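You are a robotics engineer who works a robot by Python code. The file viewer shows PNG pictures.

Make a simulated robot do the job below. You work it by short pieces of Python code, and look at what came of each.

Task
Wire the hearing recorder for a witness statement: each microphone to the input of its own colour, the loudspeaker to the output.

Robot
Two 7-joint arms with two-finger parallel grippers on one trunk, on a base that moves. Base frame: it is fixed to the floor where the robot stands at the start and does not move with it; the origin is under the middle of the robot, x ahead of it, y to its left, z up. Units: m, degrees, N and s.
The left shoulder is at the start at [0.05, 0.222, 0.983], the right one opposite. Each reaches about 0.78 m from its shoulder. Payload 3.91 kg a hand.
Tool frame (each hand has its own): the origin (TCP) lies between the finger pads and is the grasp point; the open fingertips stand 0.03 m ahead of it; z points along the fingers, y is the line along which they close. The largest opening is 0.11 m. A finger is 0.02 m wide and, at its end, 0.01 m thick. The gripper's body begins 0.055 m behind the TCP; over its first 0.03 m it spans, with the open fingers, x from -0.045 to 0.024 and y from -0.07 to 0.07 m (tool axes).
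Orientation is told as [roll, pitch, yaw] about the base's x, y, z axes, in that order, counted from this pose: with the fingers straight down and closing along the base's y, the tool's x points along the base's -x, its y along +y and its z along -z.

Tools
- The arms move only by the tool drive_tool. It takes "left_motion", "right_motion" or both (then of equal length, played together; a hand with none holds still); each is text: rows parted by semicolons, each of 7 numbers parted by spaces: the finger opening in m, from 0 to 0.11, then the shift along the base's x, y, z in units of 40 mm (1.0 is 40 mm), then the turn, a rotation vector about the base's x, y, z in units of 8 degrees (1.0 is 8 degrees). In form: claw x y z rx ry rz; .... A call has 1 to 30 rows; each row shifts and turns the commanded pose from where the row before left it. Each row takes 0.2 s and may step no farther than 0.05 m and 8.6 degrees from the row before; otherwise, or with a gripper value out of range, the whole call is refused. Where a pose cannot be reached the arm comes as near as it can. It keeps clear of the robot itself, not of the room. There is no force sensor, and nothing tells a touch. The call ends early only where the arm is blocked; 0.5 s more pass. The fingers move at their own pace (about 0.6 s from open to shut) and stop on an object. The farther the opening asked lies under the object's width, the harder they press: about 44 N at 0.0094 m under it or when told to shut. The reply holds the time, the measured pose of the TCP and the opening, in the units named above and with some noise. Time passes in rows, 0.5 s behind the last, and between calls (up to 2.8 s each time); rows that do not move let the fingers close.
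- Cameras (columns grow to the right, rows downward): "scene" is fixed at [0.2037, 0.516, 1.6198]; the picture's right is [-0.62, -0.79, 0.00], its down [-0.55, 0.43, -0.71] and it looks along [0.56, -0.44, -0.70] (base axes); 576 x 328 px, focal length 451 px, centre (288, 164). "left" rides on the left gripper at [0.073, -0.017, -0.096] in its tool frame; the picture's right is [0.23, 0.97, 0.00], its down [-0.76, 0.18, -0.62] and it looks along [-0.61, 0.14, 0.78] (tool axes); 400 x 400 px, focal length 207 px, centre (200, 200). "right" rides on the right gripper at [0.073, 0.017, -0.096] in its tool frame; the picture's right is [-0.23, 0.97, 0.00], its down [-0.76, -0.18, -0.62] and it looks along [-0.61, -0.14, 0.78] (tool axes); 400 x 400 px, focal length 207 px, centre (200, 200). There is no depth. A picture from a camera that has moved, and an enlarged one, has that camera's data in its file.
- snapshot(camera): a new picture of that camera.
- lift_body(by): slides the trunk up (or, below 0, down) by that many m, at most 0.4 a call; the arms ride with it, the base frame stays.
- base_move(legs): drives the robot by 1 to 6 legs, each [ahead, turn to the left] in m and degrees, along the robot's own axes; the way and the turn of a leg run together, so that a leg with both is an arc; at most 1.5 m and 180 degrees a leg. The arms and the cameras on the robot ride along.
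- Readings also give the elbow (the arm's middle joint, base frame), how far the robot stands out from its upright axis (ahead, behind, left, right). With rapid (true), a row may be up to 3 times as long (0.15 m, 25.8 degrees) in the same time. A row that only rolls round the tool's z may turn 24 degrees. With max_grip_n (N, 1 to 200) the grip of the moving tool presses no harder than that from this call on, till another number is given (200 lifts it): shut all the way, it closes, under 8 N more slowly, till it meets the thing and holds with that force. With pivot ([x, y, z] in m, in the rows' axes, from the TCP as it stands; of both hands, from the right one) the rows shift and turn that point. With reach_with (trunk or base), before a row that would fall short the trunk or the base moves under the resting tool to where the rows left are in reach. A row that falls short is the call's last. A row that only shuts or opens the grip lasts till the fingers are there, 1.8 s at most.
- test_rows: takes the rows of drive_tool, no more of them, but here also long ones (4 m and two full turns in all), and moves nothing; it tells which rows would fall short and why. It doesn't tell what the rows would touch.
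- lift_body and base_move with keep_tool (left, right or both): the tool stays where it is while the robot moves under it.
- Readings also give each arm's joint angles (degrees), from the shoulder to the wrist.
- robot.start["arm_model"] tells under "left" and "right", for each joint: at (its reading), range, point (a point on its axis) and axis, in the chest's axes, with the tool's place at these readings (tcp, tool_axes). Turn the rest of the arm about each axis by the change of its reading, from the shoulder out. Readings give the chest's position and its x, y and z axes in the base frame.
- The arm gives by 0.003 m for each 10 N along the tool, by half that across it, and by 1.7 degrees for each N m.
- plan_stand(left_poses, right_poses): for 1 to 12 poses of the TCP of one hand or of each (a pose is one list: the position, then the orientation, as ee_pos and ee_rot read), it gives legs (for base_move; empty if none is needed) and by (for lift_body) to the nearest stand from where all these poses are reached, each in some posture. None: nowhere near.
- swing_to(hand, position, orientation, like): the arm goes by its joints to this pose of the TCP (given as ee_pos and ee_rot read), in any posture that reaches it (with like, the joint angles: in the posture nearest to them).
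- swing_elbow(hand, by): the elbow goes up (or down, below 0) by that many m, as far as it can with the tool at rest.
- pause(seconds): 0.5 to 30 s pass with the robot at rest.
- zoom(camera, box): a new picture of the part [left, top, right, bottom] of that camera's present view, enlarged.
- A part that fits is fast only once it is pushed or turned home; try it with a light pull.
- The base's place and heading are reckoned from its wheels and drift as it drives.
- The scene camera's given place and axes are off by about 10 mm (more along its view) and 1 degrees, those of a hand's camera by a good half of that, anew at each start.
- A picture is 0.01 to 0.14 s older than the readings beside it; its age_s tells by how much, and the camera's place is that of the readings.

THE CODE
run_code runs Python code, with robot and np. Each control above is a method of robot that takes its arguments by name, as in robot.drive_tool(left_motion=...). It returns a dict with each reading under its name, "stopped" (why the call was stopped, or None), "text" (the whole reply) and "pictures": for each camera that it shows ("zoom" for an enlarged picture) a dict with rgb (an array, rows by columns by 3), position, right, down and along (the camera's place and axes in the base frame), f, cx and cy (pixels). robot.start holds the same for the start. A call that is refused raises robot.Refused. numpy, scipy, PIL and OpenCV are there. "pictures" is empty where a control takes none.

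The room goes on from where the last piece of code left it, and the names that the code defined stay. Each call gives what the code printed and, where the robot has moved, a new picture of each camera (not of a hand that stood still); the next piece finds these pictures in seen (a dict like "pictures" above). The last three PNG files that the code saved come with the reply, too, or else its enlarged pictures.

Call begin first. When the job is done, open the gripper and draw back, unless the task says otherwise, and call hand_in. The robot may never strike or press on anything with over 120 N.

Request:
begin()

```text
The code runs in /workdir/runs/start0.
clock: 0.0
left_ee_pos: [0.3627, 0.2611, 1.0061]
left_ee_rot: [0.1, 0.0, 0.0]
left_width: 0.1098
left_joint angles: [117.3, 57.8, -81.3, 106.8, 115.1, -115.2, 55.8]
left_elbow: [0.203, 0.4614, 1.0694]
right_ee_pos: [0.393, -0.0944, 1.0372]
right_ee_rot: [0.0, -0.1, 0.1]
right_width: 0.1097
right_joint angles: [113.5, 25.9, -73.4, 90.6, -66.3, 115.2, -106.7]
right_elbow: [0.3037, -0.3341, 1.1013]
trunk travel left (down, up): [-0.225, 0.257]
robot x, y, heading: [0.0014, 0.0005, -0.1]
stands out: [0.437, 0.293, 0.529, 0.403]
chest position: [-0.0, -0.0004, 0.9832]
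chest axes: [[1.0, 0.0, 0.0], [0.0, 1.0, 0.0], [0.0, 0.0, 1.0]]
at 0 s; pictures: scene, right, left
```

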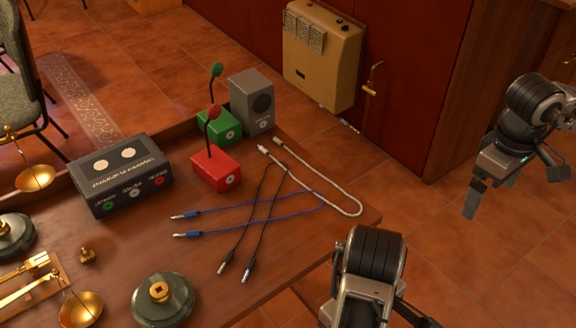

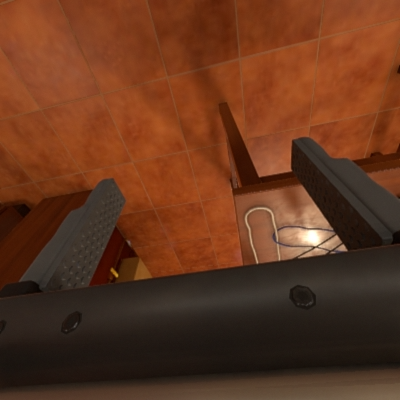

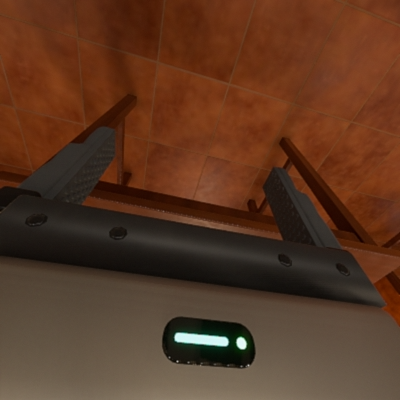

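```python
print(robot.start.keys())
print(robot.start['arm_model'])
for k,v in robot.start['pictures'].items():
    print(k,{a:b for a,b in v.items() if a!='rgb'})
from PIL import Image
def zz(cam,box,name):
    r=robot.zoom(camera=cam,box=box)
    p=r['pictures']['zoom']
    Image.fromarray(p['rgb']).save(name)
    print(p['rgb'].shape,{a:b for a,b in p.items() if a!='rgb'})
    return p
z1=zz('scene',[60,120,190,230],'z1.png')
z2=zz('scene',[180,55,310,200],'z2.png')
z3=zz('scene',[160,130,380,300],'z3.png')
```

```text
dict_keys(['stopped', 'text', 'clock', 'left_ee_pos', 'left_ee_rot', 'left_width', 'left_joint angles', 'left_elbow', 'right_ee_pos', 'right_ee_rot', 'right_width', 'right_joint angles', 'right_elbow', 'trunk travel left (down, up)', 'robot x, y, heading', 'stands out', 'chest position', 'chest axes', 'pictures', 'arm_model'])
{'left': {'at': [117.27, 57.82, -81.29, 106.77, 115.06, -115.17, 55.82], 'range': [[-66.0, 170.0], [-23.0, 147.0], [-147.0, 147.0], [2.0, 144.0], [-164.0, 164.0], [-115.0, 115.0], [-172.0, 172.0]], 'point': [[0.05, 0.1578, 0.0], [0.05, 0.2222, 0.0], [0.0923, 0.2978, 0.0218], [0.2044, 0.4636, 0.083], [0.2642, 0.4078, 0.1299], [0.3639, 0.2612, 0.2132], [0.3639, 0.2612, 0.1582]], 'axis': [[0.0, -1.0, 0.0], [-0.4583, 0.0, 0.8888], [-0.4734, -0.8463, -0.2441], [0.5669, -0.0807, -0.8198], [-0.5088, 0.7483, -0.4255], [-0.827, -0.5622, 0.0002], [0.0, 0.0003, 1.0]], 'slides': [False, False, False, False, False, False, False], 'tcp': [0.3639, 0.2612, 0.0232], 'tool_axes': [[-1.0, -0.0006, 0.0], [-0.0006, 1.0, -0.0003], [0.0, -0.0003, -1.0]]}, 'right': {'at': [113.54, 25.89, -73.4, 90.61, -66.3, 115.16, -106.72], 'range': [[-66.0, 170.0], [-23.0, 147.0], [-147.0, 147.0], [2.0, 144.0], [-164.0, 164.0], [-115.0, 115.0], [-172.0, 172.0]], 'point':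 [[0.05, -0.1578, 0.0], [0.05, -0.2222, 0.0], [0.1236, -0.2612, 0.0321], [0.3009, -0.3349, 0.1155], [0.3414, -0.2636, 0.162], [0.3925, -0.0939, 0.2452], [0.3925, -0.0939, 0.1902]], 'axis': [[0.0, -1.0, 0.0], [0.3993, 0.0, -0.9168], [0.8248, -0.4366, 0.3592], [-0.497, -0.2571, 0.8288], [0.2607, 0.8667, 0.4252], [-0.9576, 0.288, 0.0], [0.0001, 0.0, -1.0]], 'slides': [False, False, False, False, False, False, False], 'tcp': [0.3925, -0.0938, 0.0552], 'tool_axes': [[-1.0, 0.0003, -0.0001], [0.0003, 1.0, 0.0], [0.0001, 0.0, -1.0]]}}
scene {'position': array([0.2037, 0.516 , 1.6198]), 'right': array([-0.6172, -0.7868,  0.    ]), 'down': array([-0.5516,  0.4327, -0.7131]), 'along': array([ 0.5611, -0.4401, -0.7011]), 'f': 450.6, 'cx': 288.0, 'cy': 164.0, 'age_s': 0.111}
right {'position': array([ 0.3187, -0.0757,  1.1337]), 'right': array([0.2269, 0.9739, 0.0015]), 'down': array([ 0.7616, -0.1784,  0.623 ]), 'along': array([ 0.6071, -0.1401, -0.7822]), 'f': 206.6, 'cx': 200.0, 'cy': 200.0, 'age_s': 0.116}
left {'position': array([0.2915, 0.2452, 1.1016]), 'right': array([-2.276e-01,  9.737e-01, -3.000e-04]), 'down': array([0.762 , 0.1783, 0.6225]), 'along': array([ 0.6063,  0.1415, -0.7826]), 'f': 206.6, 'cx': 200.0, 'cy': 200.0, 'age_s': 0.104}
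(328, 576, 3) {'position': array([0.2037, 0.516 , 1.6198]), 'right': array([-0.6172, -0.7868,  0.    ]), 'down': array([-0.5516,  0.4327, -0.7131]), 'along': array([ 0.5611, -0.4401, -0.7011]), 'f': 1343.6, 'cx': 774.0, 'cy': 131.2, 'age_s': 0.111}
(328, 576, 3) {'position': array([0.2037, 0.516 , 1.6198]), 'right': array([-0.6172, -0.7868,  0.    ]), 'down': array([-0.5516,  0.4327, -0.7131]), 'along': array([ 0.5611, -0.4401, -0.7011]), 'f': 1019.3, 'cx': 385.3, 'cy': 246.6, 'age_s': 0.111}
(328, 576, 3) {'position': array([0.2037, 0.516 , 1.6198]), 'right': array([-0.6172, -0.7868,  0.    ]), 'down': array([-0.5516,  0.4327, -0.7131]), 'along': array([ 0.5611, -0.4401, -0.7011]), 'f': 869.4, 'cx': 322.7, 'cy': 65.6, 'age_s': 0.111}
at 0 s; pictures: z1.png, z2.png, z3.png
```

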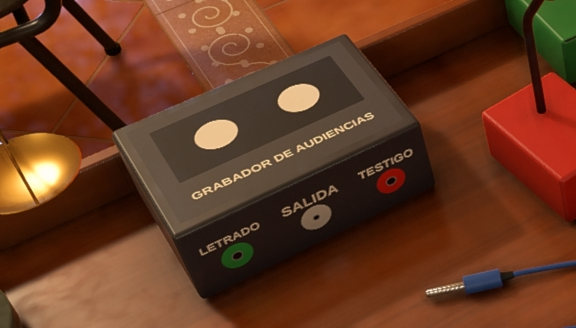

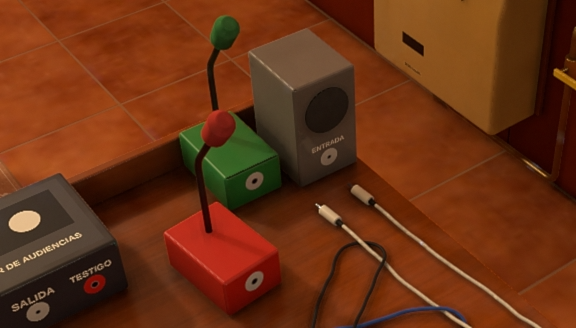

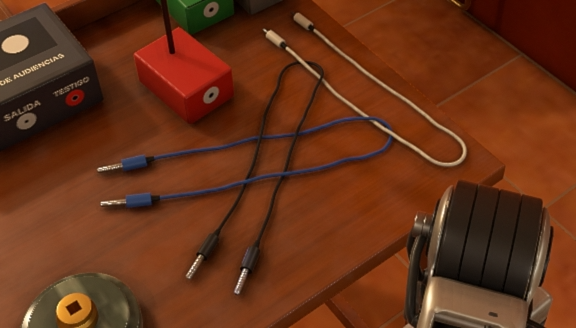

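```python
z1=zz('scene',[230,110,310,170],'z1.png')
z2=zz('scene',[160,200,250,290],'z2.png')
z3=zz('scene',[0,0,576,328],'z3.png')
```

```text
(328, 576, 3) {'position': array([0.2037, 0.516 , 1.6198]), 'right': array([-0.6172, -0.7868,  0.    ]), 'down': array([-0.5516,  0.4327, -0.7131]), 'along': array([ 0.5611, -0.4401, -0.7011]), 'f': 2463.2, 'cx': 386.4, 'cy': 295.2, 'age_s': 0.111}
(328, 576, 3) {'position': array([0.2037, 0.516 , 1.6198]), 'right': array([-0.6172, -0.7868,  0.    ]), 'down': array([-0.5516,  0.4327, -0.7131]), 'along': array([ 0.5611, -0.4401, -0.7011]), 'f': 1642.1, 'cx': 590.5, 'cy': -131.2, 'age_s': 0.111}
(328, 576, 3) {'position': array([0.2037, 0.516 , 1.6198]), 'right': array([-0.6172, -0.7868,  0.    ]), 'down': array([-0.5516,  0.4327, -0.7131]), 'along': array([ 0.5611, -0.4401, -0.7011]), 'f': 450.6, 'cx': 288.0, 'cy': 164.0, 'age_s': 0.111}
at 0 s; pictures: z1.png, z2.png, z3.png
```

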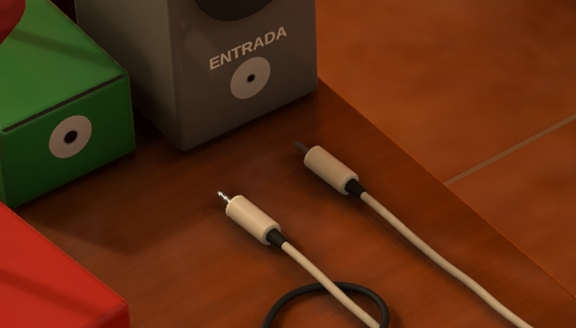

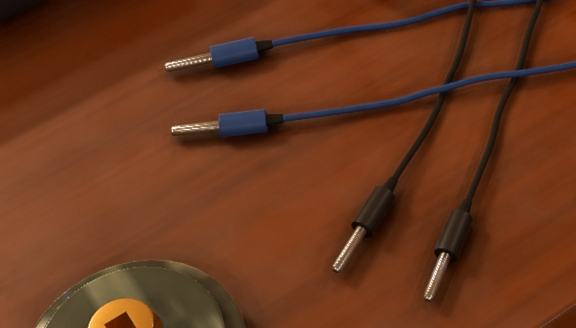

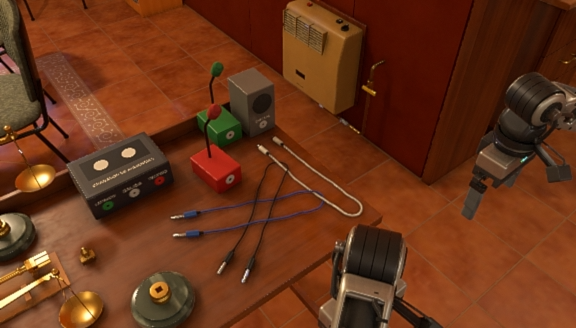

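```python
import cv2
from scipy.spatial.transform import Rotation as Rot
np.set_printoptions(precision=4,suppress=True,linewidth=150)
R0=np.diag([-1.,1,-1])
def rpy2R(r): return Rot.from_euler('xyz',r,degrees=True).as_matrix()@R0
def R2rpy(R): return Rot.from_matrix(R@R0.T).as_euler('xyz',degrees=True)
def ray(p,u,v):
    d=np.array(p['along'])+np.array(p['right'])*(u-p['cx'])/p['f']+np.array(p['down'])*(v-p['cy'])/p['f']
    return np.array(p['position']),d/np.linalg.norm(d)
def onz(p,u,v,z):
    o,d=ray(p,u,v); return o+d*(z-o[2])/d[2]
def proj(p,X):
    d=np.array(X)-p['position']; z=d@p['along']
    return np.array([p['cx']+p['f']*(d@p['right'])/z,p['cy']+p['f']*(d@p['down'])/z]).T
def tri(obs):
    A=np.zeros((3,3));b=np.zeros(3)
    for p,u,v in obs:
        o,d=ray(p,u,v);M=np.eye(3)-np.outer(d,d);A+=M;b+=M@o
    X=np.linalg.solve(A,b)
    return X,[np.round(proj(p,X)-[u,v],1) for p,u,v in obs]
S0=robot.start['pictures']['scene'];Rr0=robot.start['pictures']['right']
print(tri([(S0,383,219),(Rr0,233,194)]))
print(tri([(S0,360,213),(Rr0,258,208)]))
for n,(u,v) in dict(corner=(383,219),edge=(228,325),blue1=(190,214),blue2=(193,234),black1=(228,257),black2=(251,264),white1=(264,150),white2=(278,142),recFL=(97,220),recFR=(174,185),redFL=(220,193),redFR=(241,181),spkFL=(251,137),spkFR=(275,127),grFL=(221,147),grFR=(242,136),weight=(87,258),bell=(163,300)).items():
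    print(n,onz(S0,u,v,0.75))
print(robot.start['text'])
```

```text
(array([ 0.5867, -0.0669,  0.789 ]), [array([0. , 0.1]), array([0. , 0.2])])
(array([ 0.6204, -0.0222,  0.8099]), [array([0.1, 0.8]), array([-0.1,  0.9])])
corner [ 0.605  -0.0945  0.75  ]
edge [0.6097 0.3515 0.75  ]
blue1 [0.9106 0.2697 0.75  ]
blue2 [0.8524 0.2942 0.75  ]
black1 [0.7466 0.2637 0.75  ]
black2 [0.699  0.2331 0.75  ]
white1 [ 0.9866 -0.0114  0.75  ]
white2 [ 0.9892 -0.0633  0.75  ]
recFL [1.0343 0.4578 0.75  ]
recFR [1.0228 0.2544 0.75  ]
redFL [0.9242 0.1742 0.75  ]
redFR [0.9261 0.1077 0.75  ]
spkFL [ 1.0556 -0.0143  0.75  ]
spkFR [ 1.0487 -0.0971  0.75  ]
grFL [1.0728 0.0781 0.75  ]
grFR [1.0756 0.0039 0.75  ]
weight [0.942  0.5172 0.75  ]
bell [0.7408 0.4294 0.75  ]
clock: 0.0
left_ee_pos: [0.3627, 0.2611, 1.0061]
left_ee_rot: [0.1, 0.0, 0.0]
left_width: 0.1098
left_joint angles: [117.3, 57.8, -81.3, 106.8, 115.1, -115.2, 55.8]
left_elbow: [0.203, 0.4614, 1.0694]
right_ee_pos: [0.393, -0.0944, 1.0372]
right_ee_rot: [0.0, -0.1, 0.1]
right_width: 0.1097
right_joint angles: [113.5, 25.9, -73.4, 90.6, -66.3, 115.2, -106.7]
right_elbow: [0.3037, -0.3341, 1.1013]
trunk travel left (down, up): [-0.225, 0.257]
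robot x, y, heading: [0.0014, 0.0005, -0.1]
stands out: [0.437, 0.293, 0.529, 0.403]
chest position: [-0.0, -0.0004, 0.9832]
chest axes: [[1.0, 0.0, 0.0], [0.0, 1.0, 0.0], [0.0, 0.0, 1.0]]
at 0 s; pictures: none, as the robot has not moved
```

```python
L0=robot.start['pictures']['left']
a=zz('left',[0,60,400,300],'z1.png')
b=zz('right',[180,80,400,280],'z2.png')
for uv in [(132,98),(283,140),(128,178),(252,207)]:
    print(uv,onz(L0,*uv,0.0),onz(L0,*uv,0.04))
for uv in [(223,104),(250,180)]:
    print(uv,onz(Rr0,*uv,0.0),onz(Rr0,*uv,0.04))
```

```text
(400, 400, 3) {'position': array([0.2915, 0.2452, 1.1016]), 'right': array([-0.2276,  0.9737, -0.0003]), 'down': array([0.762 , 0.1783, 0.6225]), 'along': array([ 0.6063,  0.1415, -0.7826]), 'f': 206.6, 'cx': 200.0, 'cy': 200.0, 'age_s': 0.104}
(400, 400, 3) {'position': array([ 0.3187, -0.0757,  1.1337]), 'right': array([0.2269, 0.9739, 0.0015]), 'down': array([ 0.7616, -0.1784,  0.623 ]), 'along': array([ 0.6071, -0.1401, -0.7822]), 'f': 375.6, 'cx': 36.4, 'cy': 236.4, 'age_s': 0.116}
(132, 98) [ 0.5998 -0.0247  0.    ] [ 0.5886 -0.0149  0.04  ]
(283, 140) [0.6271 0.795  0.    ] [0.615  0.7751 0.04  ]
(128, 178) [ 1.076  -0.0362  0.    ] [ 1.0475 -0.026   0.04  ]
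(252, 207) [1.123  0.8131 0.    ] [1.0928 0.7925 0.04  ]
(223, 104) [ 0.6133 -0.0215  0.    ] [ 0.6029 -0.0234  0.04  ]
(250, 180) [1.1107 0.0762 0.    ] [1.0827 0.0709 0.04  ]
at 0 s; pictures: z1.png, z2.png
```

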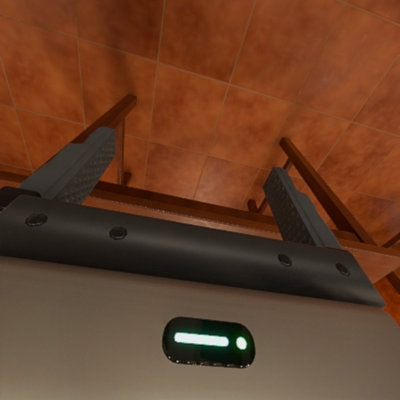

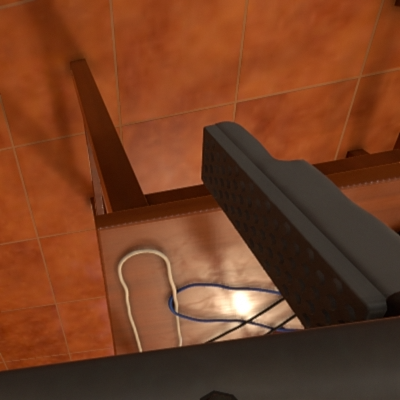

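```python
ST={'r':robot.start}
def upd(r):
    if 'left_ee_pos' in r: ST['r']=r
    if r.get('stopped'): print('STOPPED:',r['stopped'])
    return r
def pose(h):
    r=ST['r']; return np.array(r[h+'_ee_pos']),rpy2R(r[h+'_ee_rot'])
GR={'left':0.11,'right':0.11}
def mkrows(dp,dR,g,n):
    rv=Rot.from_matrix(dR).as_rotvec(degrees=True)
    row=' '.join(['%.4f'%g]+['%.5f'%x for x in np.r_[dp/0.04/n,rv/8/n]])
    return [row]*n
def nsteps(dp,dR,step,astep):
    ang=np.linalg.norm(Rot.from_matrix(dR).as_rotvec(degrees=True))
    return max(1,int(np.ceil(max(np.linalg.norm(dp)/step,ang/astep))))
def show(h=None):
    r=ST['r']
    for k in ([h] if h else ['left','right']):
        print(k,r[k+'_ee_pos'],r[k+'_ee_rot'],'w',r[k+'_width'],'q',r[k+'_joint angles'],'elb',r[k+'_elbow'])
def rel(h,dp=(0,0,0),rv=(0,0,0),g=None,step=0.03,astep=7,**kw):
    if g is not None: GR[h]=g
    dp=np.array(dp,float);dR=Rot.from_rotvec(np.array(rv,float),degrees=True).as_matrix()
    n=nsteps(dp,dR,step,astep)
    rows=mkrows(dp,dR,GR[h],n)
    for i in range(0,n,30):
        r=upd(robot.drive_tool(**{h+'_motion':';'.join(rows[i:i+30])},**kw))
        if r.get('stopped'): break
    return r
def goto(h,p=None,R=None,g=None,step=0.03,astep=7,**kw):
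    p0,Rc=pose(h)
    if p is None:p=p0
    if R is None:R=Rc
    R=np.array(R,float)
    if R.shape==(3,):R=rpy2R(R)
    rv=Rot.from_matrix(R@Rc.T).as_rotvec(degrees=True)
    return rel(h,np.array(p)-p0,rv,g,step,astep,**kw)
def test(h,p,R):
    p0,Rc=pose(h);R=np.array(R,float)
    if R.shape==(3,):R=rpy2R(R)
    dR=R@Rc.T;dp=np.array(p)-p0
    n=min(30,nsteps(dp,dR,0.04,8))
    r=robot.test_rows(**{h+'_motion':';'.join(mkrows(dp,dR,GR[h],n))})
    print(r['text'])
test('right',[0.45,-0.15,1.0],[0,25,0])
test('left',[0.6,0.26,1.1],[0,-25,0])
```

```text
every row is in reach
every row is in reach
at 0 s; pictures: scene
```

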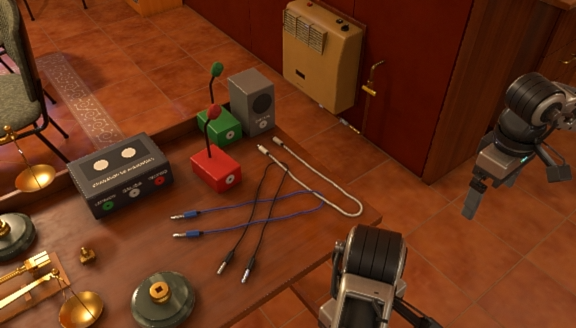

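```python
r=goto('right',[0.45,-0.15,1.0],[0,25,0]);print(r['text'])
r=goto('left',[0.6,0.26,1.1],[0,-35,0]);print(r['text'])
```

```text
clock: 1.3
left_ee_pos: [0.3626, 0.261, 1.0063]
left_ee_rot: [0.1, 0.0, 0.0]
left_width: 0.1098
left_joint angles: [117.3, 57.8, -81.3, 106.8, 115.1, -115.2, 55.8]
left_elbow: [0.203, 0.4614, 1.0694]
right_ee_pos: [0.4493, -0.1479, 1.0022]
right_ee_rot: [-0.2, 25.1, 0.0]
right_width: 0.1097
right_joint angles: [123.4, 20.3, -113.1, 62.3, -41.5, 115.6, -138.1]
right_elbow: [0.2911, -0.3098, 1.1327]
right joints allow a turn about the tool's z of: [320.0, -30.0]
trunk travel left (down, up): [-0.225, 0.257]
robot x, y, heading: [0.0014, 0.0005, -0.1]
stands out: [0.588, 0.293, 0.529, 0.381]
chest position: [-0.0001, -0.0005, 0.9832]
chest axes: [[1.0, 0.0, 0.0002], [0.0, 1.0, 0.0001], [-0.0002, -0.0001, 1.0]]
clock: 3.6
left_ee_pos: [0.6009, 0.2605, 1.1016]
left_ee_rot: [-0.3, -34.8, 0.0]
left_width: 0.1098
left_joint angles: [122.6, 34.8, -91.6, 62.0, 90.0, -86.5, 27.3]
left_elbow: [0.268, 0.3773, 1.1227]
right_ee_pos: [0.4492, -0.1477, 1.0023]
right_ee_rot: [-0.3, 25.1, 0.0]
right_width: 0.1097
right_joint angles: [123.3, 20.3, -112.9, 62.2, -41.6, 115.8, -138.0]
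right_elbow: [0.2935, -0.3089, 1.1361]
left joints allow a turn about the tool's z of: [200.0, -140.0]
trunk travel left (down, up): [-0.225, 0.257]
robot x, y, heading: [0.0014, 0.0005, -0.1]
stands out: [0.627, 0.293, 0.436, 0.381]
chest position: [0.0008, 0.0002, 0.9823]
chest axes: [[1.0, 0.0001, 0.0001], [-0.0001, 1.0, -0.0002], [-0.0001, 0.0002, 1.0]]
at 4 s; pictures: scene, right, left
```

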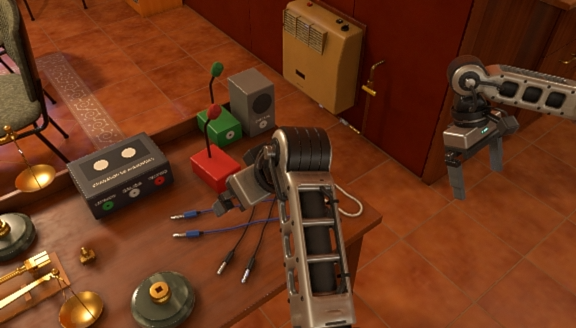

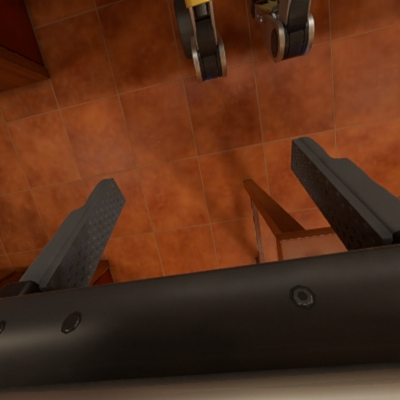

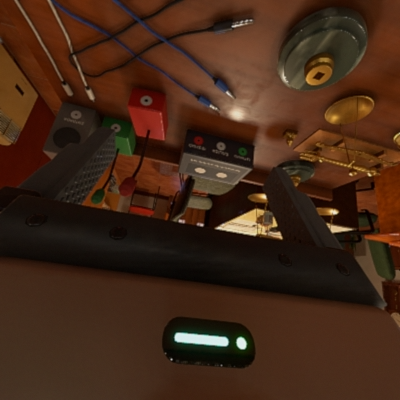

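```python
P=seen['right']
for uv in [(210,80),(292,60)]:
    print(uv,onz(P,*uv,0.0),onz(P,*uv,0.1))
L1=seen['left']
a=zz('right',[150,0,350,120],'z1.png')
L1a=zz('left',[160,100,270,210],'z2.png')
L1b=zz('left',[45,65,175,195],'z3.png')
```

```text
(210, 80) [ 0.096  -0.1256  0.    ] [ 0.1254 -0.1262  0.1   ]
(292, 60) [0.1032 0.2592 0.    ] [0.1319 0.2242 0.1   ]
(400, 400, 3) {'position': array([ 0.4253, -0.132 ,  1.1192]), 'right': array([ 0.2053,  0.9738, -0.0985]), 'down': array([ 0.9542, -0.1768,  0.2414]), 'along': array([ 0.2176, -0.1435, -0.9654]), 'f': 413.2, 'cx': 100.0, 'cy': 400.0, 'age_s': 0.117}
(400, 400, 3) {'position': array([0.4875, 0.2439, 1.1379]), 'right': array([-0.1838,  0.9739, -0.1331]), 'down': array([0.2705, 0.1803, 0.9457]), 'along': array([ 0.945 ,  0.1378, -0.2966]), 'f': 751.2, 'cx': 145.5, 'cy': 363.6, 'age_s': 0.105}
(400, 400, 3) {'position': array([0.4875, 0.2439, 1.1379]), 'right': array([-0.1838,  0.9739, -0.1331]), 'down': array([0.2705, 0.1803, 0.9457]), 'along': array([ 0.945 ,  0.1378, -0.2966]), 'f': 635.7, 'cx': 476.9, 'cy': 415.4, 'age_s': 0.105}
at 4 s; pictures: z1.png, z2.png, z3.png
```

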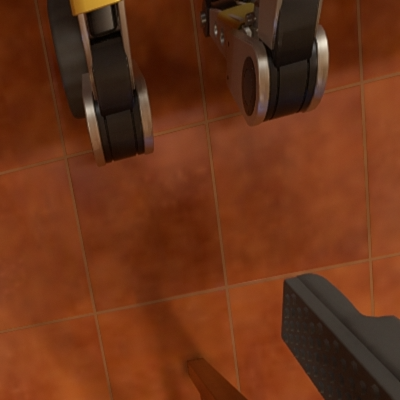

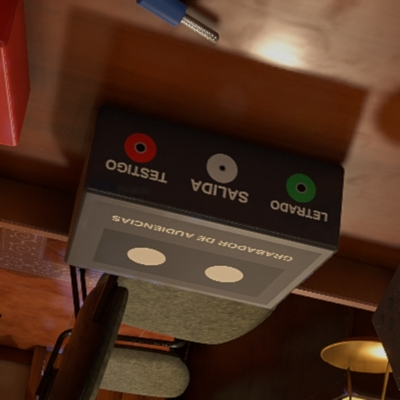

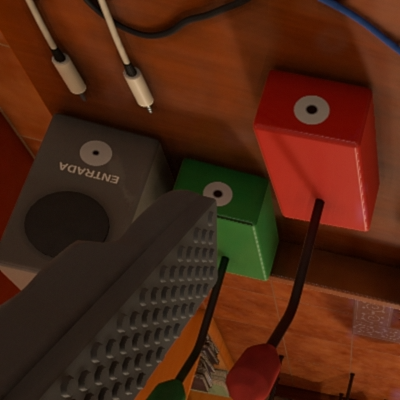

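```python
def zc(p,f,cx,cy):
    q=dict(p);q.update(f=f,cx=cx,cy=cy);return q
Za=zc(S0,1343.6,774,131.2);Zb=zc(S0,1019.3,385.3,246.6);Zc=zc(S0,2463.2,386.4,295.2);Zd=zc(S0,1642.1,590.5,-131.2)
for n,o in dict(letrado=[(Za,236,256),(L1a,301,187)],salida=[(Za,316,217),(L1a,222,168)],testigo=[(Za,391,181),(L1a,140,147)],
  gmic=[(Zb,254,181),(L1b,217,194)],rmic=[(Zb,255,281),(L1b,311,109)],spk=[(Zb,329,157),(L1b,96,153)],
  w1tip=[(Zc,219,191),(L1b,152,112)],w2=[(Zc,309,153),(L1b,78,90)],b1tip=[(Zd,165,67),(L1a,217,38)],
  rhead=[(Zb,218,128),(L1b,254,372)],reel1=[(Za,216,134),(L1a,223,274)],reel2=[(Za,298,98),(L1a,146,256)],
  recTL=[(Za,176,235),(L1a,339,249)],recTR=[(Za,421,123),(L1a,87,191)],recBL=[(Za,204,298),(L1a,344,163)],
  ).items():
    print(n,*tri(o))
```

```text
letrado [1.0089 0.4264 0.8016] [array([-0.2,  2. ]), array([-1.4,  1.4])]
salida [1.0102 0.3588 0.7998] [array([-0.3,  2.2]), array([-1.6,  1.5])]
testigo [1.0151 0.2906 0.7942] [array([-0.5,  2. ]), array([-1.6,  1.3])]
gmic [1.0809 0.0386 0.7706] [array([ 1.1, -1.1]), array([ 2.1, -0.4])]
rmic [0.9261 0.1393 0.7747] [array([-0.7,  1.6]), array([-2. ,  1.4])]
spk [ 1.065  -0.0701  0.7657] [array([ 2.7, -1.4]), array([5. , 0.6])]
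w1tip [ 1.0394 -0.0255  0.725 ] [array([ 1.7, -1.4]), array([ 1.4, -0.1])]
w2 [ 1.0349 -0.087   0.7237] [array([ 7.4, -3.4]), array([5.8, 1.1])]
b1tip [0.9035 0.3201 0.773 ] [array([0.2, 5.6]), array([-3.5,  4.5])]
rhead [0.942  0.1468 0.9927] [array([ 1.6, -1.5]), array([ 3.2, -0.8])]
reel1 [1.1006 0.3925 0.8477] [array([-0. ,  0.1]), array([-0.1,  0. ])]
reel2 [1.1048 0.3206 0.8435] [array([-0. ,  0.1]), array([-0., -0.])]
recTL [1.0046 0.4601 0.8533] [array([-0.3,  3.3]), array([-2.3,  2.1])]
recTR [1.0095 0.255  0.8459] [array([-0.5,  1.4]), array([-1.3,  0.9])]
recBL [1.0097 0.4612 0.7716] [array([0. , 4.5]), array([-3.1,  3.3])]
at 4 s; pictures: none, as the robot has not moved
```

```python
from scipy.optimize import least_squares
AM=robot.start['arm_model']
def fk(h,q,full=False):
    m=AM[h];R=np.eye(3);t=np.zeros(3);pts=[]
    for i in range(7):
        a=np.array(m['axis'][i]);a=a/np.linalg.norm(a);p=np.array(m['point'][i])
        pts.append(R@p+t)
        Ri=Rot.from_rotvec(a*np.radians(q[i]-m['at'][i])).as_matrix()
        t=R@(p-Ri@p)+t;R=R@Ri
    T=R@np.array(m['tcp'])+t;Rt=R@np.array(m['tool_axes']).T
    return (T,Rt,pts) if full else (T,Rt)
for h in ['left','right']:
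    T,Rt=fk(h,ST['r'][h+'_joint angles']);print(T+ST['r']['chest position'],R2rpy(Rt))
def ik(h,p,R,chest,q0=None,n=12,seed=0):
    rg=np.array(AM[h]['range']);mid=rg.mean(1);half=(rg[:,1]-rg[:,0])/2
    rs=np.random.RandomState(seed);out=[]
    def f(q):
        T,Rt=fk(h,q)
        return np.r_[(T+chest-p)*300,Rot.from_matrix(Rt@R.T).as_rotvec()*100,((q-mid)/half)**3*0.5]
    for k in range(n if q0 is None else 1):
        s=least_squares(f,mid+half*rs.uniform(-.8,.8,7) if q0 is None else np.clip(q0,rg[:,0]+.1,rg[:,1]-.1),bounds=(rg[:,0],rg[:,1]),max_nfev=60)
        if np.linalg.norm(s.fun[:6])<0.5 and not any(np.abs(s.x-o[1]).max()<10 for o in out):
            out.append((s.cost,s.x,fk(h,s.x,True)[2][3]+chest))
    return sorted(out,key=lambda o:o[0])
def RB(head,t=45): return rpy2R([0,t,180+head])
chest=np.array([0.35,0.2,1.05])
for h,p,hd in [('left',[0.97,0.43,0.81],0),('left',[0.97,0.29,0.81],0),('right',[1.04,0.04,0.81],0),('right',[0.97,0.43,0.81],0),('right',[0.72,0.25,0.79],110),('right',[0.87,0.28,0.79],60)]:
    print(h,p,hd)
    for c,q,e in ik(h,np.array(p),RB(hd),chest,n=8): print('  ',round(c,3),q.round(),e)
for n,(a,b) in dict(b1=((165,67),(258,47)),b2=((171,130),(267,121)),k1=((335,270),(385,190)),k2=((428,299),(462,212))).items():
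    A=onz(Zd,*a,0.765);B=onz(Zd,*b,0.765);print(n,A,B,np.linalg.norm(A-B),np.degrees(np.arctan2(*(A-B)[1::-1])))
```

```text
[0.6022 0.2611 1.1008] [ -0.3473 -34.8039   0.0991]
[ 0.45   -0.1491  1.002 ] [-0.1871 25.1674 -0.0919]
left [0.97, 0.43, 0.81] 0
   0.021 [  75.   44.  -88.   88.   41.  -53. -120.] [0.6194 0.6155 0.9908]
   0.032 [  56.   40.  -59.   88.   33.  -62. -134.] [0.6033 0.6001 0.9233]
   0.054 [  76.   44.  -90.   88. -139.   52.   62.] [0.6208 0.6156 0.9968]
   0.164 [ 35. -11.  14.  88.  -8. -76. 167.] [0.5823 0.3694 0.8198]
   0.238 [ 38. -21.  25.  88. 164.  73. -24.] [0.5878 0.3256 0.8393]
left [0.97, 0.29, 0.81] 0
   0.019 [  75.   24.  -88.   82.   35.  -64. -109.] [0.6707 0.5246 0.9778]
   0.029 [  58.   20.  -62.   82.   22.  -72. -125.] [0.6477 0.5059 0.9063]
   0.065 [  85.   23. -103.   82. -139.   58.   79.] [0.68   0.521  1.0205]
   0.08 [  70.   23.  -80.   82. -149.   67.   67.] [0.665  0.5226 0.9568]
   0.199 [ 35. -14.  -9.  82. 164.  74.  11.] [0.5794 0.3465 0.8239]
right [1.04, 0.04, 0.81] 0
   0.026 [  78.   24.  -89.   63.   46.  -50. -125.] [ 0.6736 -0.1252  0.9908]
   0.044 [  83.   24.  -98.   63. -130.   46.   60.] [ 0.6777 -0.124   1.0107]
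   0.193 [ 48. -15.  12.  63. 163.  64.  -4.] [0.6268 0.0507 0.8705]
   0.22 [ 49. -19.  19.  63. -21. -62. 172.] [0.6262 0.0671 0.8773]
right [0.97, 0.43, 0.81] 0
right [0.72, 0.25, 0.79] 110
   0.008 [ 64.  27. -81.  98. -81.  58. -50.] [ 0.6472 -0.1393  0.931 ]
   0.035 [ 59.  26. -75.  98.  95. -62. 130.] [ 0.6393 -0.1354  0.9124]
   0.037 [ 49.  22. -62.  98.  87. -72. 131.] [ 0.6187 -0.1189  0.8716]
right [0.87, 0.28, 0.79] 60
   0.024 [  70.   17.  -87.   84. -116.   41.   11.] [ 0.6733 -0.0926  0.9533]
   0.102 [  88.   15. -112.   84.   73.  -24. -157.] [ 0.6923 -0.0795  1.0337]
   0.111 [ 35.  -4. -32.  84.  34. -74. 158.] [0.5834 0.0098 0.8169]
   0.263 [ 108.   -0. -143.   84.  149.    2.  155.] [ 0.6883 -0.0088  1.1255]
b1 [0.9144 0.3162 0.765 ] [0.8913 0.2592 0.765 ] 0.061442367880999695 67.94027122291695
b2 [0.8659 0.3373 0.765 ] [0.8343 0.2854 0.765 ] 0.0607705060894769 58.59314037467898
k1 [0.7138 0.309  0.765 ] [0.7431 0.2547 0.765 ] 0.061747860906285354 118.32676728167756
k2 [0.6636 0.2764 0.765 ] [0.7005 0.2263 0.765 ] 0.06224741783850145 126.43719434930823
at 4 s; pictures: none, as the robot has not moved
```

```python
upd(robot.lift_body(by=0.08))
ch=np.array(ST['r']['chest position']);print(ch)
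for h,p,q0 in [('right',[0.50,-0.12,1.15],[78,24,-89,90,-130,46,60]),('left',[0.55,0.25,1.15],[75,24,-88,90,35,-64,-109])]:
    R=RB(0,70)
    s=ik(h,np.array(p),R,ch,q0=np.array(q0,float));print(s)
    r=upd(robot.swing_to(hand=h,position=p,orientation=list(R2rpy(R)),like=list(s[0][1])))
    show(h)
print(r['text'])
```

```text
[ 0.0005 -0.0009  1.0634]
[(np.float64(0.07198736092365336), array([ 123.0812,   40.0702,  -94.3004,  120.0886, -128.9504,   81.0825,   84.2885]), array([ 0.253 , -0.3994,  1.1934]))]
right [0.5002, -0.1198, 1.1507] [0.1, 69.8, -179.8] w 0.1097 q [123.3, 40.2, -94.6, 119.9, -128.6, 80.7, 84.1] elb [0.2513, -0.4005, 1.1963]
[(np.float64(0.02934250508987872), array([ 107.713 ,   59.6012,  -80.8192,  113.145 ,   50.1692,  -68.1534, -120.6668]), array([0.2092, 0.468 , 1.1175]))]
left [0.5501, 0.2512, 1.1508] [0.1, 70.2, -179.9] w 0.1098 q [123.9, 59.3, -100.6, 113.1, 52.7, -61.5, -114.5] elb [0.1936, 0.467, 1.1533]
clock: 13.5
left_ee_pos: [0.5501, 0.2512, 1.1508]
left_ee_rot: [0.1, 70.2, -179.9]
left_width: 0.1098
left_joint angles: [123.9, 59.3, -100.6, 113.1, 52.7, -61.5, -114.5]
left_elbow: [0.1936, 0.467, 1.1533]
right_ee_pos: [0.5003, -0.1199, 1.1508]
right_ee_rot: [0.2, 69.8, -179.7]
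right_width: 0.1097
right_joint angles: [123.4, 40.1, -94.5, 119.8, -128.5, 80.8, 84.0]
right_elbow: [0.2513, -0.4005, 1.1963]
trunk travel left (down, up): [-0.305, 0.177]
robot x, y, heading: [0.0014, 0.0005, -0.1]
stands out: [0.582, 0.293, 0.534, 0.459]
chest position: [0.0003, -0.0009, 1.0632]
chest axes: [[1.0, 0.0, -0.0001], [0.0, 1.0, 0.0001], [0.0001, -0.0001, 1.0]]
at 14 s; pictures: scene, right, left
```

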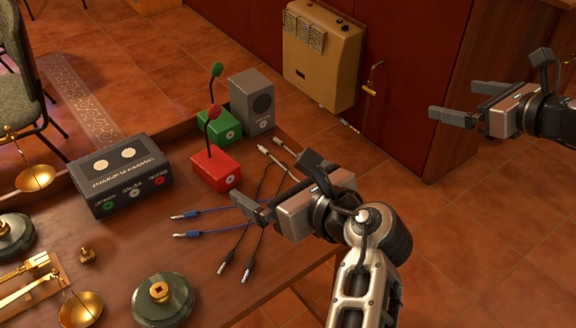

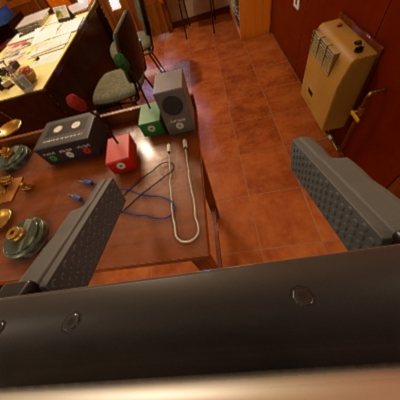

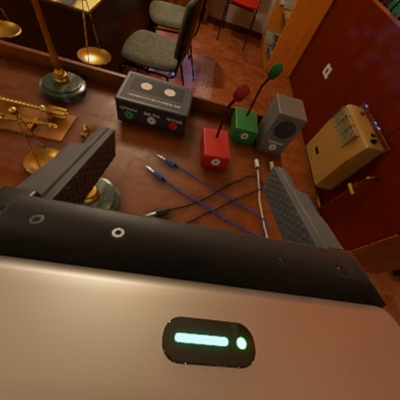

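```python
L2=seen['left'];R2=seen['right']
L2a=zz('left',[110,50,310,250],'z1.png')
R2a=zz('right',[20,60,220,260],'z2.png')
L2b=zz('left',[0,0,220,220],'z3.png')
```

```text
(400, 400, 3) {'position': array([0.484 , 0.2675, 1.2502]), 'right': array([ 0.0782, -0.9736,  0.2146]), 'down': array([-0.8434, -0.1793, -0.5064]), 'along': array([ 0.5315, -0.1414, -0.8352]), 'f': 413.2, 'cx': 180.0, 'cy': 300.0, 'age_s': 0.127}
(400, 400, 3) {'position': array([ 0.4349, -0.1372,  1.2523]), 'right': array([-0.0777, -0.9744, -0.211 ]), 'down': array([-0.8474,  0.176 , -0.5008]), 'along': array([ 0.5251,  0.1399, -0.8395]), 'f': 413.2, 'cx': 360.0, 'cy': 280.0, 'age_s': 0.105}
(400, 400, 3) {'position': array([0.484 , 0.2675, 1.2502]), 'right': array([ 0.0782, -0.9736,  0.2146]), 'down': array([-0.8434, -0.1793, -0.5064]), 'along': array([ 0.5315, -0.1414, -0.8352]), 'f': 375.6, 'cx': 363.6, 'cy': 363.6, 'age_s': 0.127}
at 14 s; pictures: z1.png, z2.png, z3.png
```

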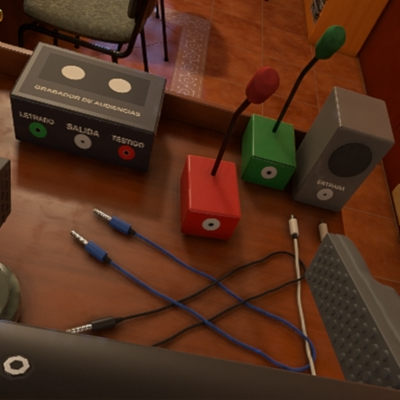

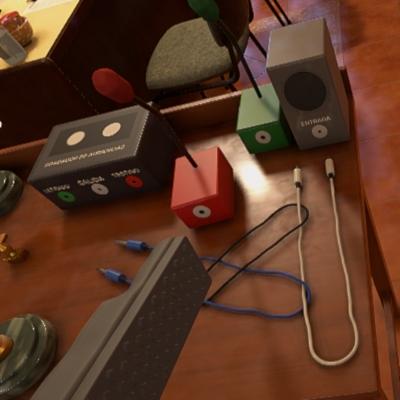

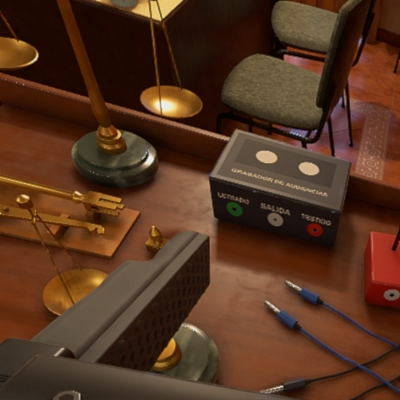

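```python
for n,o in dict(letrado=[(R2a,67,196),(L2a,38,129),(L1a,301,187)],salida=[(R2a,99,189),(L2a,83,141),(L1a,222,168)],testigo=[(R2a,134,181),(L2a,127,153),(L1a,140,147)],
  gmic=[(R2a,263,137),(L2a,268,172),(L1b,217,194)],rmic=[(R2a,202,212),(L2a,211,224),(L1b,311,109)],spk=[(R2a,320,131),(L2a,325,194),(L1b,96,153)],
  w1tip=[(R2a,296,166),(L2a,292,214),(L1b,152,112)],b1tip=[(R2a,116,241),(L2a,94,209),(L1a,217,38)],b2tip=[(R2a,97,269),(L2a,71,231)],
  rhead=[(R2a,113,85),(L2a,263,85)],ghead=[(R2a,203,5),(L2a,331,42)],spkTop=[(R2a,266,66),(L2a,337,122)],
  ).items():
    print(n,*tri(o))
print(onz(L2b,163,99,0.9),onz(L2b,112,157,0.79),onz(L2b,75,292,0.78),onz(L2b,25,200,0.85))
```

```text
letrado [0.9643 0.4165 0.8412] [array([ 1.7, -1.7]), array([1.9, 9.8]), array([ 4.8, 15.6])]
salida [0.9613 0.3541 0.8418] [array([ 1.6, -1.3]), array([1.5, 9.1]), array([ 4.9, 15.7])]
testigo [0.9635 0.2921 0.8384] [array([ 1.6, -0.6]), array([1.1, 8. ]), array([ 4.6, 15.7])]
gmic [1.0066 0.0713 0.8297] [array([1.3, 0.4]), array([1.1, 6.8]), array([ 6.6, 13.9])]
rmic [0.8673 0.1612 0.8333] [array([ 0.9, -1.3]), array([1.1, 8.2]), array([ 6.5, 15.7])]
spk [ 0.9916 -0.0253  0.8261] [array([1.3, 0.9]), array([0.2, 6.1]), array([ 6.3, 14.9])]
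w1tip [0.9529 0.0238 0.8032] [array([ 1. , -0.2]), array([-0.1,  7.1]), array([ 5.9, 15.6])]
b1tip [0.8655 0.3197 0.8146] [array([ 1.2, -2. ]), array([1.4, 9.3]), array([ 5.3, 18. ])]
b2tip [0.8235 0.3452 0.8156] [array([-1.3, -5.6]), array([-1.5,  6.8])]
rhead [0.8959 0.1656 1.0277] [array([-0.6, -1.4]), array([-0.5,  1.7])]
ghead [1.0331 0.0727 1.026 ] [array([-0.5, -1.3]), array([-0.5,  1.4])]
spkTop [1.009  0.0206 0.9436] [array([-0.4, -1.7]), array([-0.7,  1.7])]
[1.124  0.5656 0.9   ] [1.1036 0.6679 0.79  ] [0.813 0.601 0.78 ] [0.8942 0.6708 0.85  ]
at 14 s; pictures: none, as the robot has not moved
```

```python
r=upd(robot.base_move(legs=[[0,42],[0.30,0],[0,-42],[0.07,0]]));print(r['text'])
```

```text
clock: 20.3
left_ee_pos: [0.8389, 0.4545, 1.1497]
left_ee_rot: [0.4, 70.3, -178.7]
left_width: 0.1098
left_joint angles: [123.8, 59.4, -100.4, 113.2, 52.7, -61.6, -114.5]
left_elbow: [0.48, 0.6684, 1.1542]
right_ee_pos: [0.7951, 0.083, 1.1487]
right_ee_rot: [0.3, 69.9, -178.9]
right_width: 0.1097
right_joint angles: [123.2, 40.2, -94.4, 119.9, -128.7, 80.8, 83.9]
right_elbow: [0.5522, -0.2017, 1.1913]
trunk travel left (down, up): [-0.305, 0.177]
robot x, y, heading: [0.2925, 0.1943, 0.7]
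stands out: [0.582, 0.293, 0.534, 0.459]
chest position: [0.2931, 0.1954, 1.0634]
chest axes: [[0.9999, 0.014, -0.0003], [-0.014, 0.9999, 0.0], [0.0003, 0.0, 1.0]]
at 20 s; pictures: scene, right, left
```

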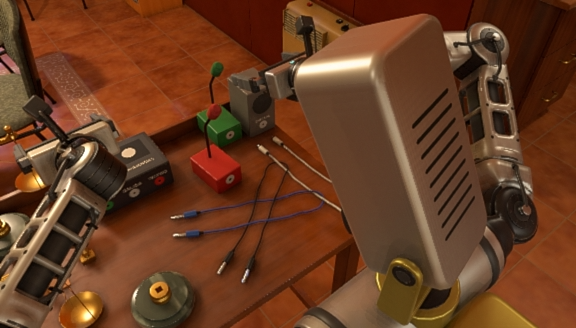

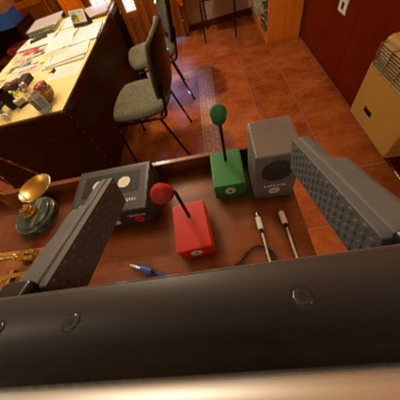

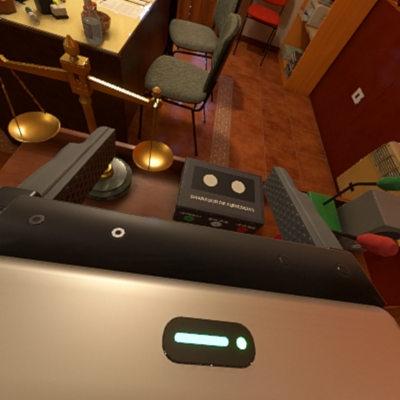

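```python
def RBr(head,t,roll=0): return RB(head,t)@Rot.from_euler('z',roll,degrees=True).as_matrix()
def snap(h):
    r=robot.snapshot(camera=h);return r
r=goto('left',[0.82,0.38,0.94],RB(0,70));show('left')
r=robot.snapshot(camera='left');print(r.keys());print(r['text'])
r=robot.zoom(camera='left',box=[120,60,260,200]);print(r.keys());Image.fromarray(r['pictures']['zoom']['rgb']).save('z1.png')
for i in range(6):
    p=robot.snapshot(camera='left')['pictures']['left'];print(p['position'],p['along'],p['right'])
```

```text
left [0.8199, 0.3788, 0.9396] [-0.5, 70.0, 179.4] w 0.1098 q [96.3, 50.2, -109.9, 124.1, 11.0, -69.4, -81.5] elb [0.5396, 0.6395, 1.0792]
dict_keys(['stopped', 'text', 'taken', 'pictures'])
taken
dict_keys(['stopped', 'text', '2.86 times; it has an f, cx and cy of its own', 'pictures'])
[0.7545 0.396  1.0413] [ 0.5273 -0.1395 -0.8382] [ 0.0776 -0.9744  0.2111]
[0.7545 0.396  1.0413] [ 0.5273 -0.1395 -0.8382] [ 0.0776 -0.9744  0.2111]
[0.7545 0.396  1.0413] [ 0.5273 -0.1395 -0.8382] [ 0.0776 -0.9744  0.2111]
[0.7545 0.396  1.0413] [ 0.5273 -0.1395 -0.8382] [ 0.0776 -0.9744  0.2111]
[0.7545 0.396  1.0413] [ 0.5273 -0.1395 -0.8382] [ 0.0776 -0.9744  0.2111]
[0.7545 0.396  1.0413] [ 0.5273 -0.1395 -0.8382] [ 0.0776 -0.9744  0.2111]
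at 22 s; pictures: scene, left, z1.png
```

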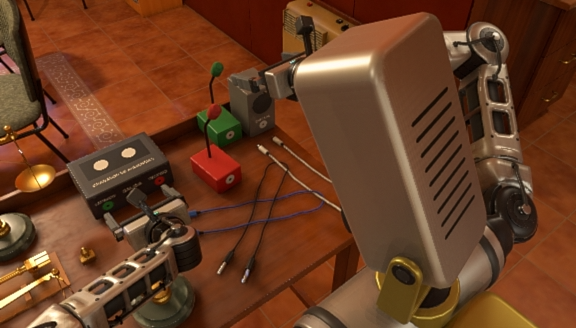

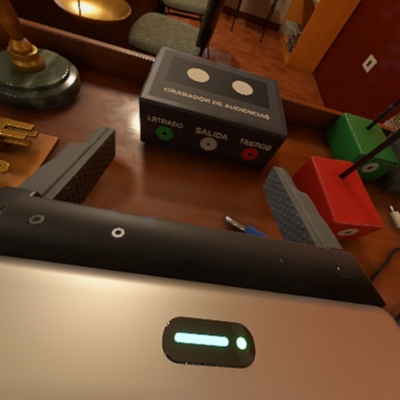

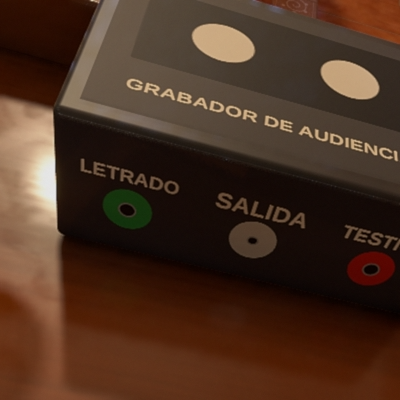

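```python
from scipy import ndimage as ndi
SOCK=dict(letrado=np.array([0.972,0.4165,0.835]),salida=np.array([0.972,0.354,0.835]),testigo=np.array([0.972,0.292,0.835]),gmic=np.array([1.015,0.071,0.823]),rmic=np.array([0.875,0.161,0.823]),spk=np.array([1.0,-0.025,0.823]))
CAL={'left':np.zeros(6),'right':np.zeros(6),'scene':np.zeros(6)}
def cor(p,h,c=None):
    c=CAL[h] if c is None else c
    M=np.array([p['right'],p['down'],p['along']]).T
    U,_,Vt=np.linalg.svd(M);M=U@Vt
    q=dict(p);q['position']=np.array(p['position'])+M@c[:3]
    M2=M@Rot.from_rotvec(c[3:6]).as_matrix()
    q['right'],q['down'],q['along']=M2.T
    q['raw']=p;q['h']=h
    return q
def full(h): return cor(robot.snapshot(camera=h)['pictures'][h],h)
def zoomat(h,X,size=0.05,P=None,minpx=None):
    P=full(h) if P is None else P
    u,v=proj(P,X);d=(np.array(X)-P['position'])@P['along']
    W,H=(576,328) if h=='scene' else (400,400)
    s=max(H/12+.5 if minpx is None else minpx,P['f']*size/d/2); s=min(s,H/2)
    if d<0 or not(0<u<W and 0<v<H): return None
    u=np.clip(u,s,W-s);v=np.clip(v,s,H-s)
    box=[int(round(u-s)),int(round(v-s))];box+=[min(W,box[0]+int(2*s)),min(H,box[1]+int(2*s))]
    return cor(robot.zoom(camera=h,box=box)['pictures']['zoom'],h)
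PXO=0.5  # pixel centres: continuous coordinate = index+0.5
def rect(P,X,e1,e2,half,res):
    n=int(round(half/res));a=np.arange(-n,n+1)*res
    G=np.array(X)+a[None,:,None]*np.array(e1)+a[:,None,None]*np.array(e2)
    uv=proj(P,G.reshape(-1,3)).reshape(2*n+1,2*n+1,2)-PXO
    return cv2.remap(P['rgb'],uv[...,0].astype('f4'),uv[...,1].astype('f4'),cv2.INTER_LINEAR),n
def findring(P,X,rr=(0.0095,0.0135),half=0.036,yaw=0):
    res=0.0002;e1=np.array([np.sin(np.radians(yaw)),-np.cos(np.radians(yaw)),0]);e2=np.array([0,0,-1.])
    im,n=rect(P,X,e1,e2,half,res)
    g=cv2.GaussianBlur(np.sqrt(im.astype('f4')+4),(0,0),1.5)
    gx=cv2.Sobel(g,cv2.CV_32F,1,0);gy=cv2.Sobel(g,cv2.CV_32F,0,1)
    best=None
    for r in np.arange(rr[0],rr[1],0.0004)/res:
        k=int(r+4);yy,xx=np.mgrid[-k:k+1,-k:k+1];rho=np.hypot(xx,yy)+1e-6
        w=np.exp(-(rho-r)**2/4);w/=w.sum()
        s=cv2.filter2D(gx,-1,(w*xx/rho).astype('f4'),borderType=cv2.BORDER_CONSTANT)+cv2.filter2D(gy,-1,(w*yy/rho).astype('f4'),borderType=cv2.BORDER_CONSTANT)
        s=np.linalg.norm(s,axis=2);i=np.unravel_index(s.argmax(),s.shape)
        if best is None or s[i]>best[0]:best=(s[i],i[1],i[0],r)
    _,cx,cy,r=best
    th=np.radians(np.arange(0,360,5));t=np.arange(-8,8.01,0.25)
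    xs=cx+np.cos(th)[:,None]*(r+t);ys=cy+np.sin(th)[:,None]*(r+t)
    g=cv2.GaussianBlur(im.astype('f4'),(0,0),1.0)
    pr=cv2.remap(g,xs.astype('f4'),ys.astype('f4'),cv2.INTER_LINEAR)
    dcol=np.median(pr[:,:10].mean(1)-pr[:,-10:].mean(1),axis=0);dcol/=np.linalg.norm(dcol)+1e-9
    d=ndi.gaussian_filter1d(-(pr@dcol),3,axis=1,order=1)
    j=d.argmax(1);rad=r+t[j];wt=d.max(1)
    ok=wt>0.4*np.median(wt)
    A=np.c_[np.ones(len(th)),np.cos(th),np.sin(th),np.cos(2*th),np.sin(2*th)]
    for it in range(5):
        c=np.linalg.lstsq(A[ok],rad[ok],rcond=None)[0];e=rad-A@c
        ok=(np.abs(e)<max(0.6,2.5*np.median(np.abs(e))))&(wt>0.4*np.median(wt))
    cx+=c[1];cy+=c[2]
    Y=np.array(X)+(cx-n)*res*e1+(cy-n)*res*e2
    vis=im.copy();cv2.circle(vis,(int(cx*16),int(cy*16)),int(c[0]*16),(255,255,0),1,cv2.LINE_AA,4);cv2.drawMarker(vis,(int(round(cx)),int(round(cy))),(0,255,255),0,8)
    return dict(uv=proj(P,Y),Y=Y,r=c[0]*res,ok=ok.mean(),rms=e[ok].std()*res,vis=vis,score=best[0])
def sheet(ims,name,cols=4,sz=None):
    ims=[cv2.resize(i,(sz,sz),interpolation=cv2.INTER_AREA) if sz else i for i in ims]
    h=max(i.shape[0] for i in ims);w=max(i.shape[1] for i in ims);cols=min(cols,len(ims));rows=(len(ims)+cols-1)//cols
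    out=np.zeros((rows*h,cols*w,3),'u1')
    for k,i in enumerate(ims): out[k//cols*h:k//cols*h+i.shape[0],k%cols*w:k%cols*w+i.shape[1]]=i
    Image.fromarray(out).save(name)
OBS=[];VIS=[]
def look(h,names=None,**kw):
    P=full(h)
    for n in (names or SOCK):
        u,v=proj(P,SOCK[n])
        if h!='scene' and not(12<u<388 and 12<v<250):continue
        Z=zoomat(h,SOCK[n],0.07,P)
        if Z is None:continue
        f=findring(Z,SOCK[n],**kw)
        OBS.append(dict(h=h,n=n,P=Z['raw'],uv=f['uv'],ok=f['ok'],rms=f['rms'],r=f['r'],t=ST['r']['clock']))
        vis=cv2.resize(f['vis'],(180,180),interpolation=cv2.INTER_AREA);cv2.putText(vis,'%d %s'%(len(OBS)-1,n),(3,14),0,0.5,(255,255,255),1);VIS.append(vis)
        print(len(OBS)-1,h,n,f['Y'],'r %.4f ok %.2f rms %.5f sc %.1f'%(f['r'],f['ok'],f['rms'],f['score']))
look('left');look('right');look('scene');sheet(VIS,'z1.png',6)
```

```text
0 left letrado [0.972  0.4193 0.8444] r 0.0115 ok 1.00 rms 0.00003 sc 4.7
1 left salida [0.972  0.3582 0.8427] r 0.0116 ok 1.00 rms 0.00003 sc 11.7
2 left testigo [0.972  0.2966 0.8409] r 0.0116 ok 1.00 rms 0.00003 sc 6.4
3 left gmic [1.015  0.0667 0.8303] r 0.0123 ok 1.00 rms 0.00004 sc 7.6
4 left rmic [0.875  0.1644 0.837 ] r 0.0102 ok 0.74 rms 0.00006 sc 4.3
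5 right letrado [0.972  0.4305 0.8405] r 0.0097 ok 0.78 rms 0.00072 sc 1.0
6 right salida [0.972  0.3646 0.8233] r 0.0125 ok 0.51 rms 0.00007 sc 3.2
7 right testigo [0.972  0.2989 0.8218] r 0.0127 ok 0.81 rms 0.00005 sc 3.4
8 right gmic [1.015  0.0641 0.8122] r 0.0131 ok 0.86 rms 0.00005 sc 7.0
9 right rmic [0.875  0.1607 0.7977] r 0.0119 ok 0.76 rms 0.00036 sc 3.4
10 right spk [ 1.     -0.0391  0.8049] r 0.0133 ok 0.88 rms 0.00004 sc 4.9
11 scene letrado [0.972  0.4288 0.8409] r 0.0120 ok 1.00 rms 0.00004 sc 4.2
12 scene salida [0.972  0.3618 0.8609] r 0.0092 ok 0.57 rms 0.00055 sc 3.3
13 scene testigo [0.972  0.3017 0.8399] r 0.0120 ok 1.00 rms 0.00004 sc 4.6
14 scene gmic [1.015  0.0753 0.8331] r 0.0122 ok 0.96 rms 0.00004 sc 7.8
15 scene rmic [0.875  0.1657 0.8365] r 0.0118 ok 0.97 rms 0.00004 sc 5.8
16 scene spk [ 1.     -0.0219  0.8304] r 0.0123 ok 0.96 rms 0.00005 sc 5.6
at 22 s; pictures: z1.png
```

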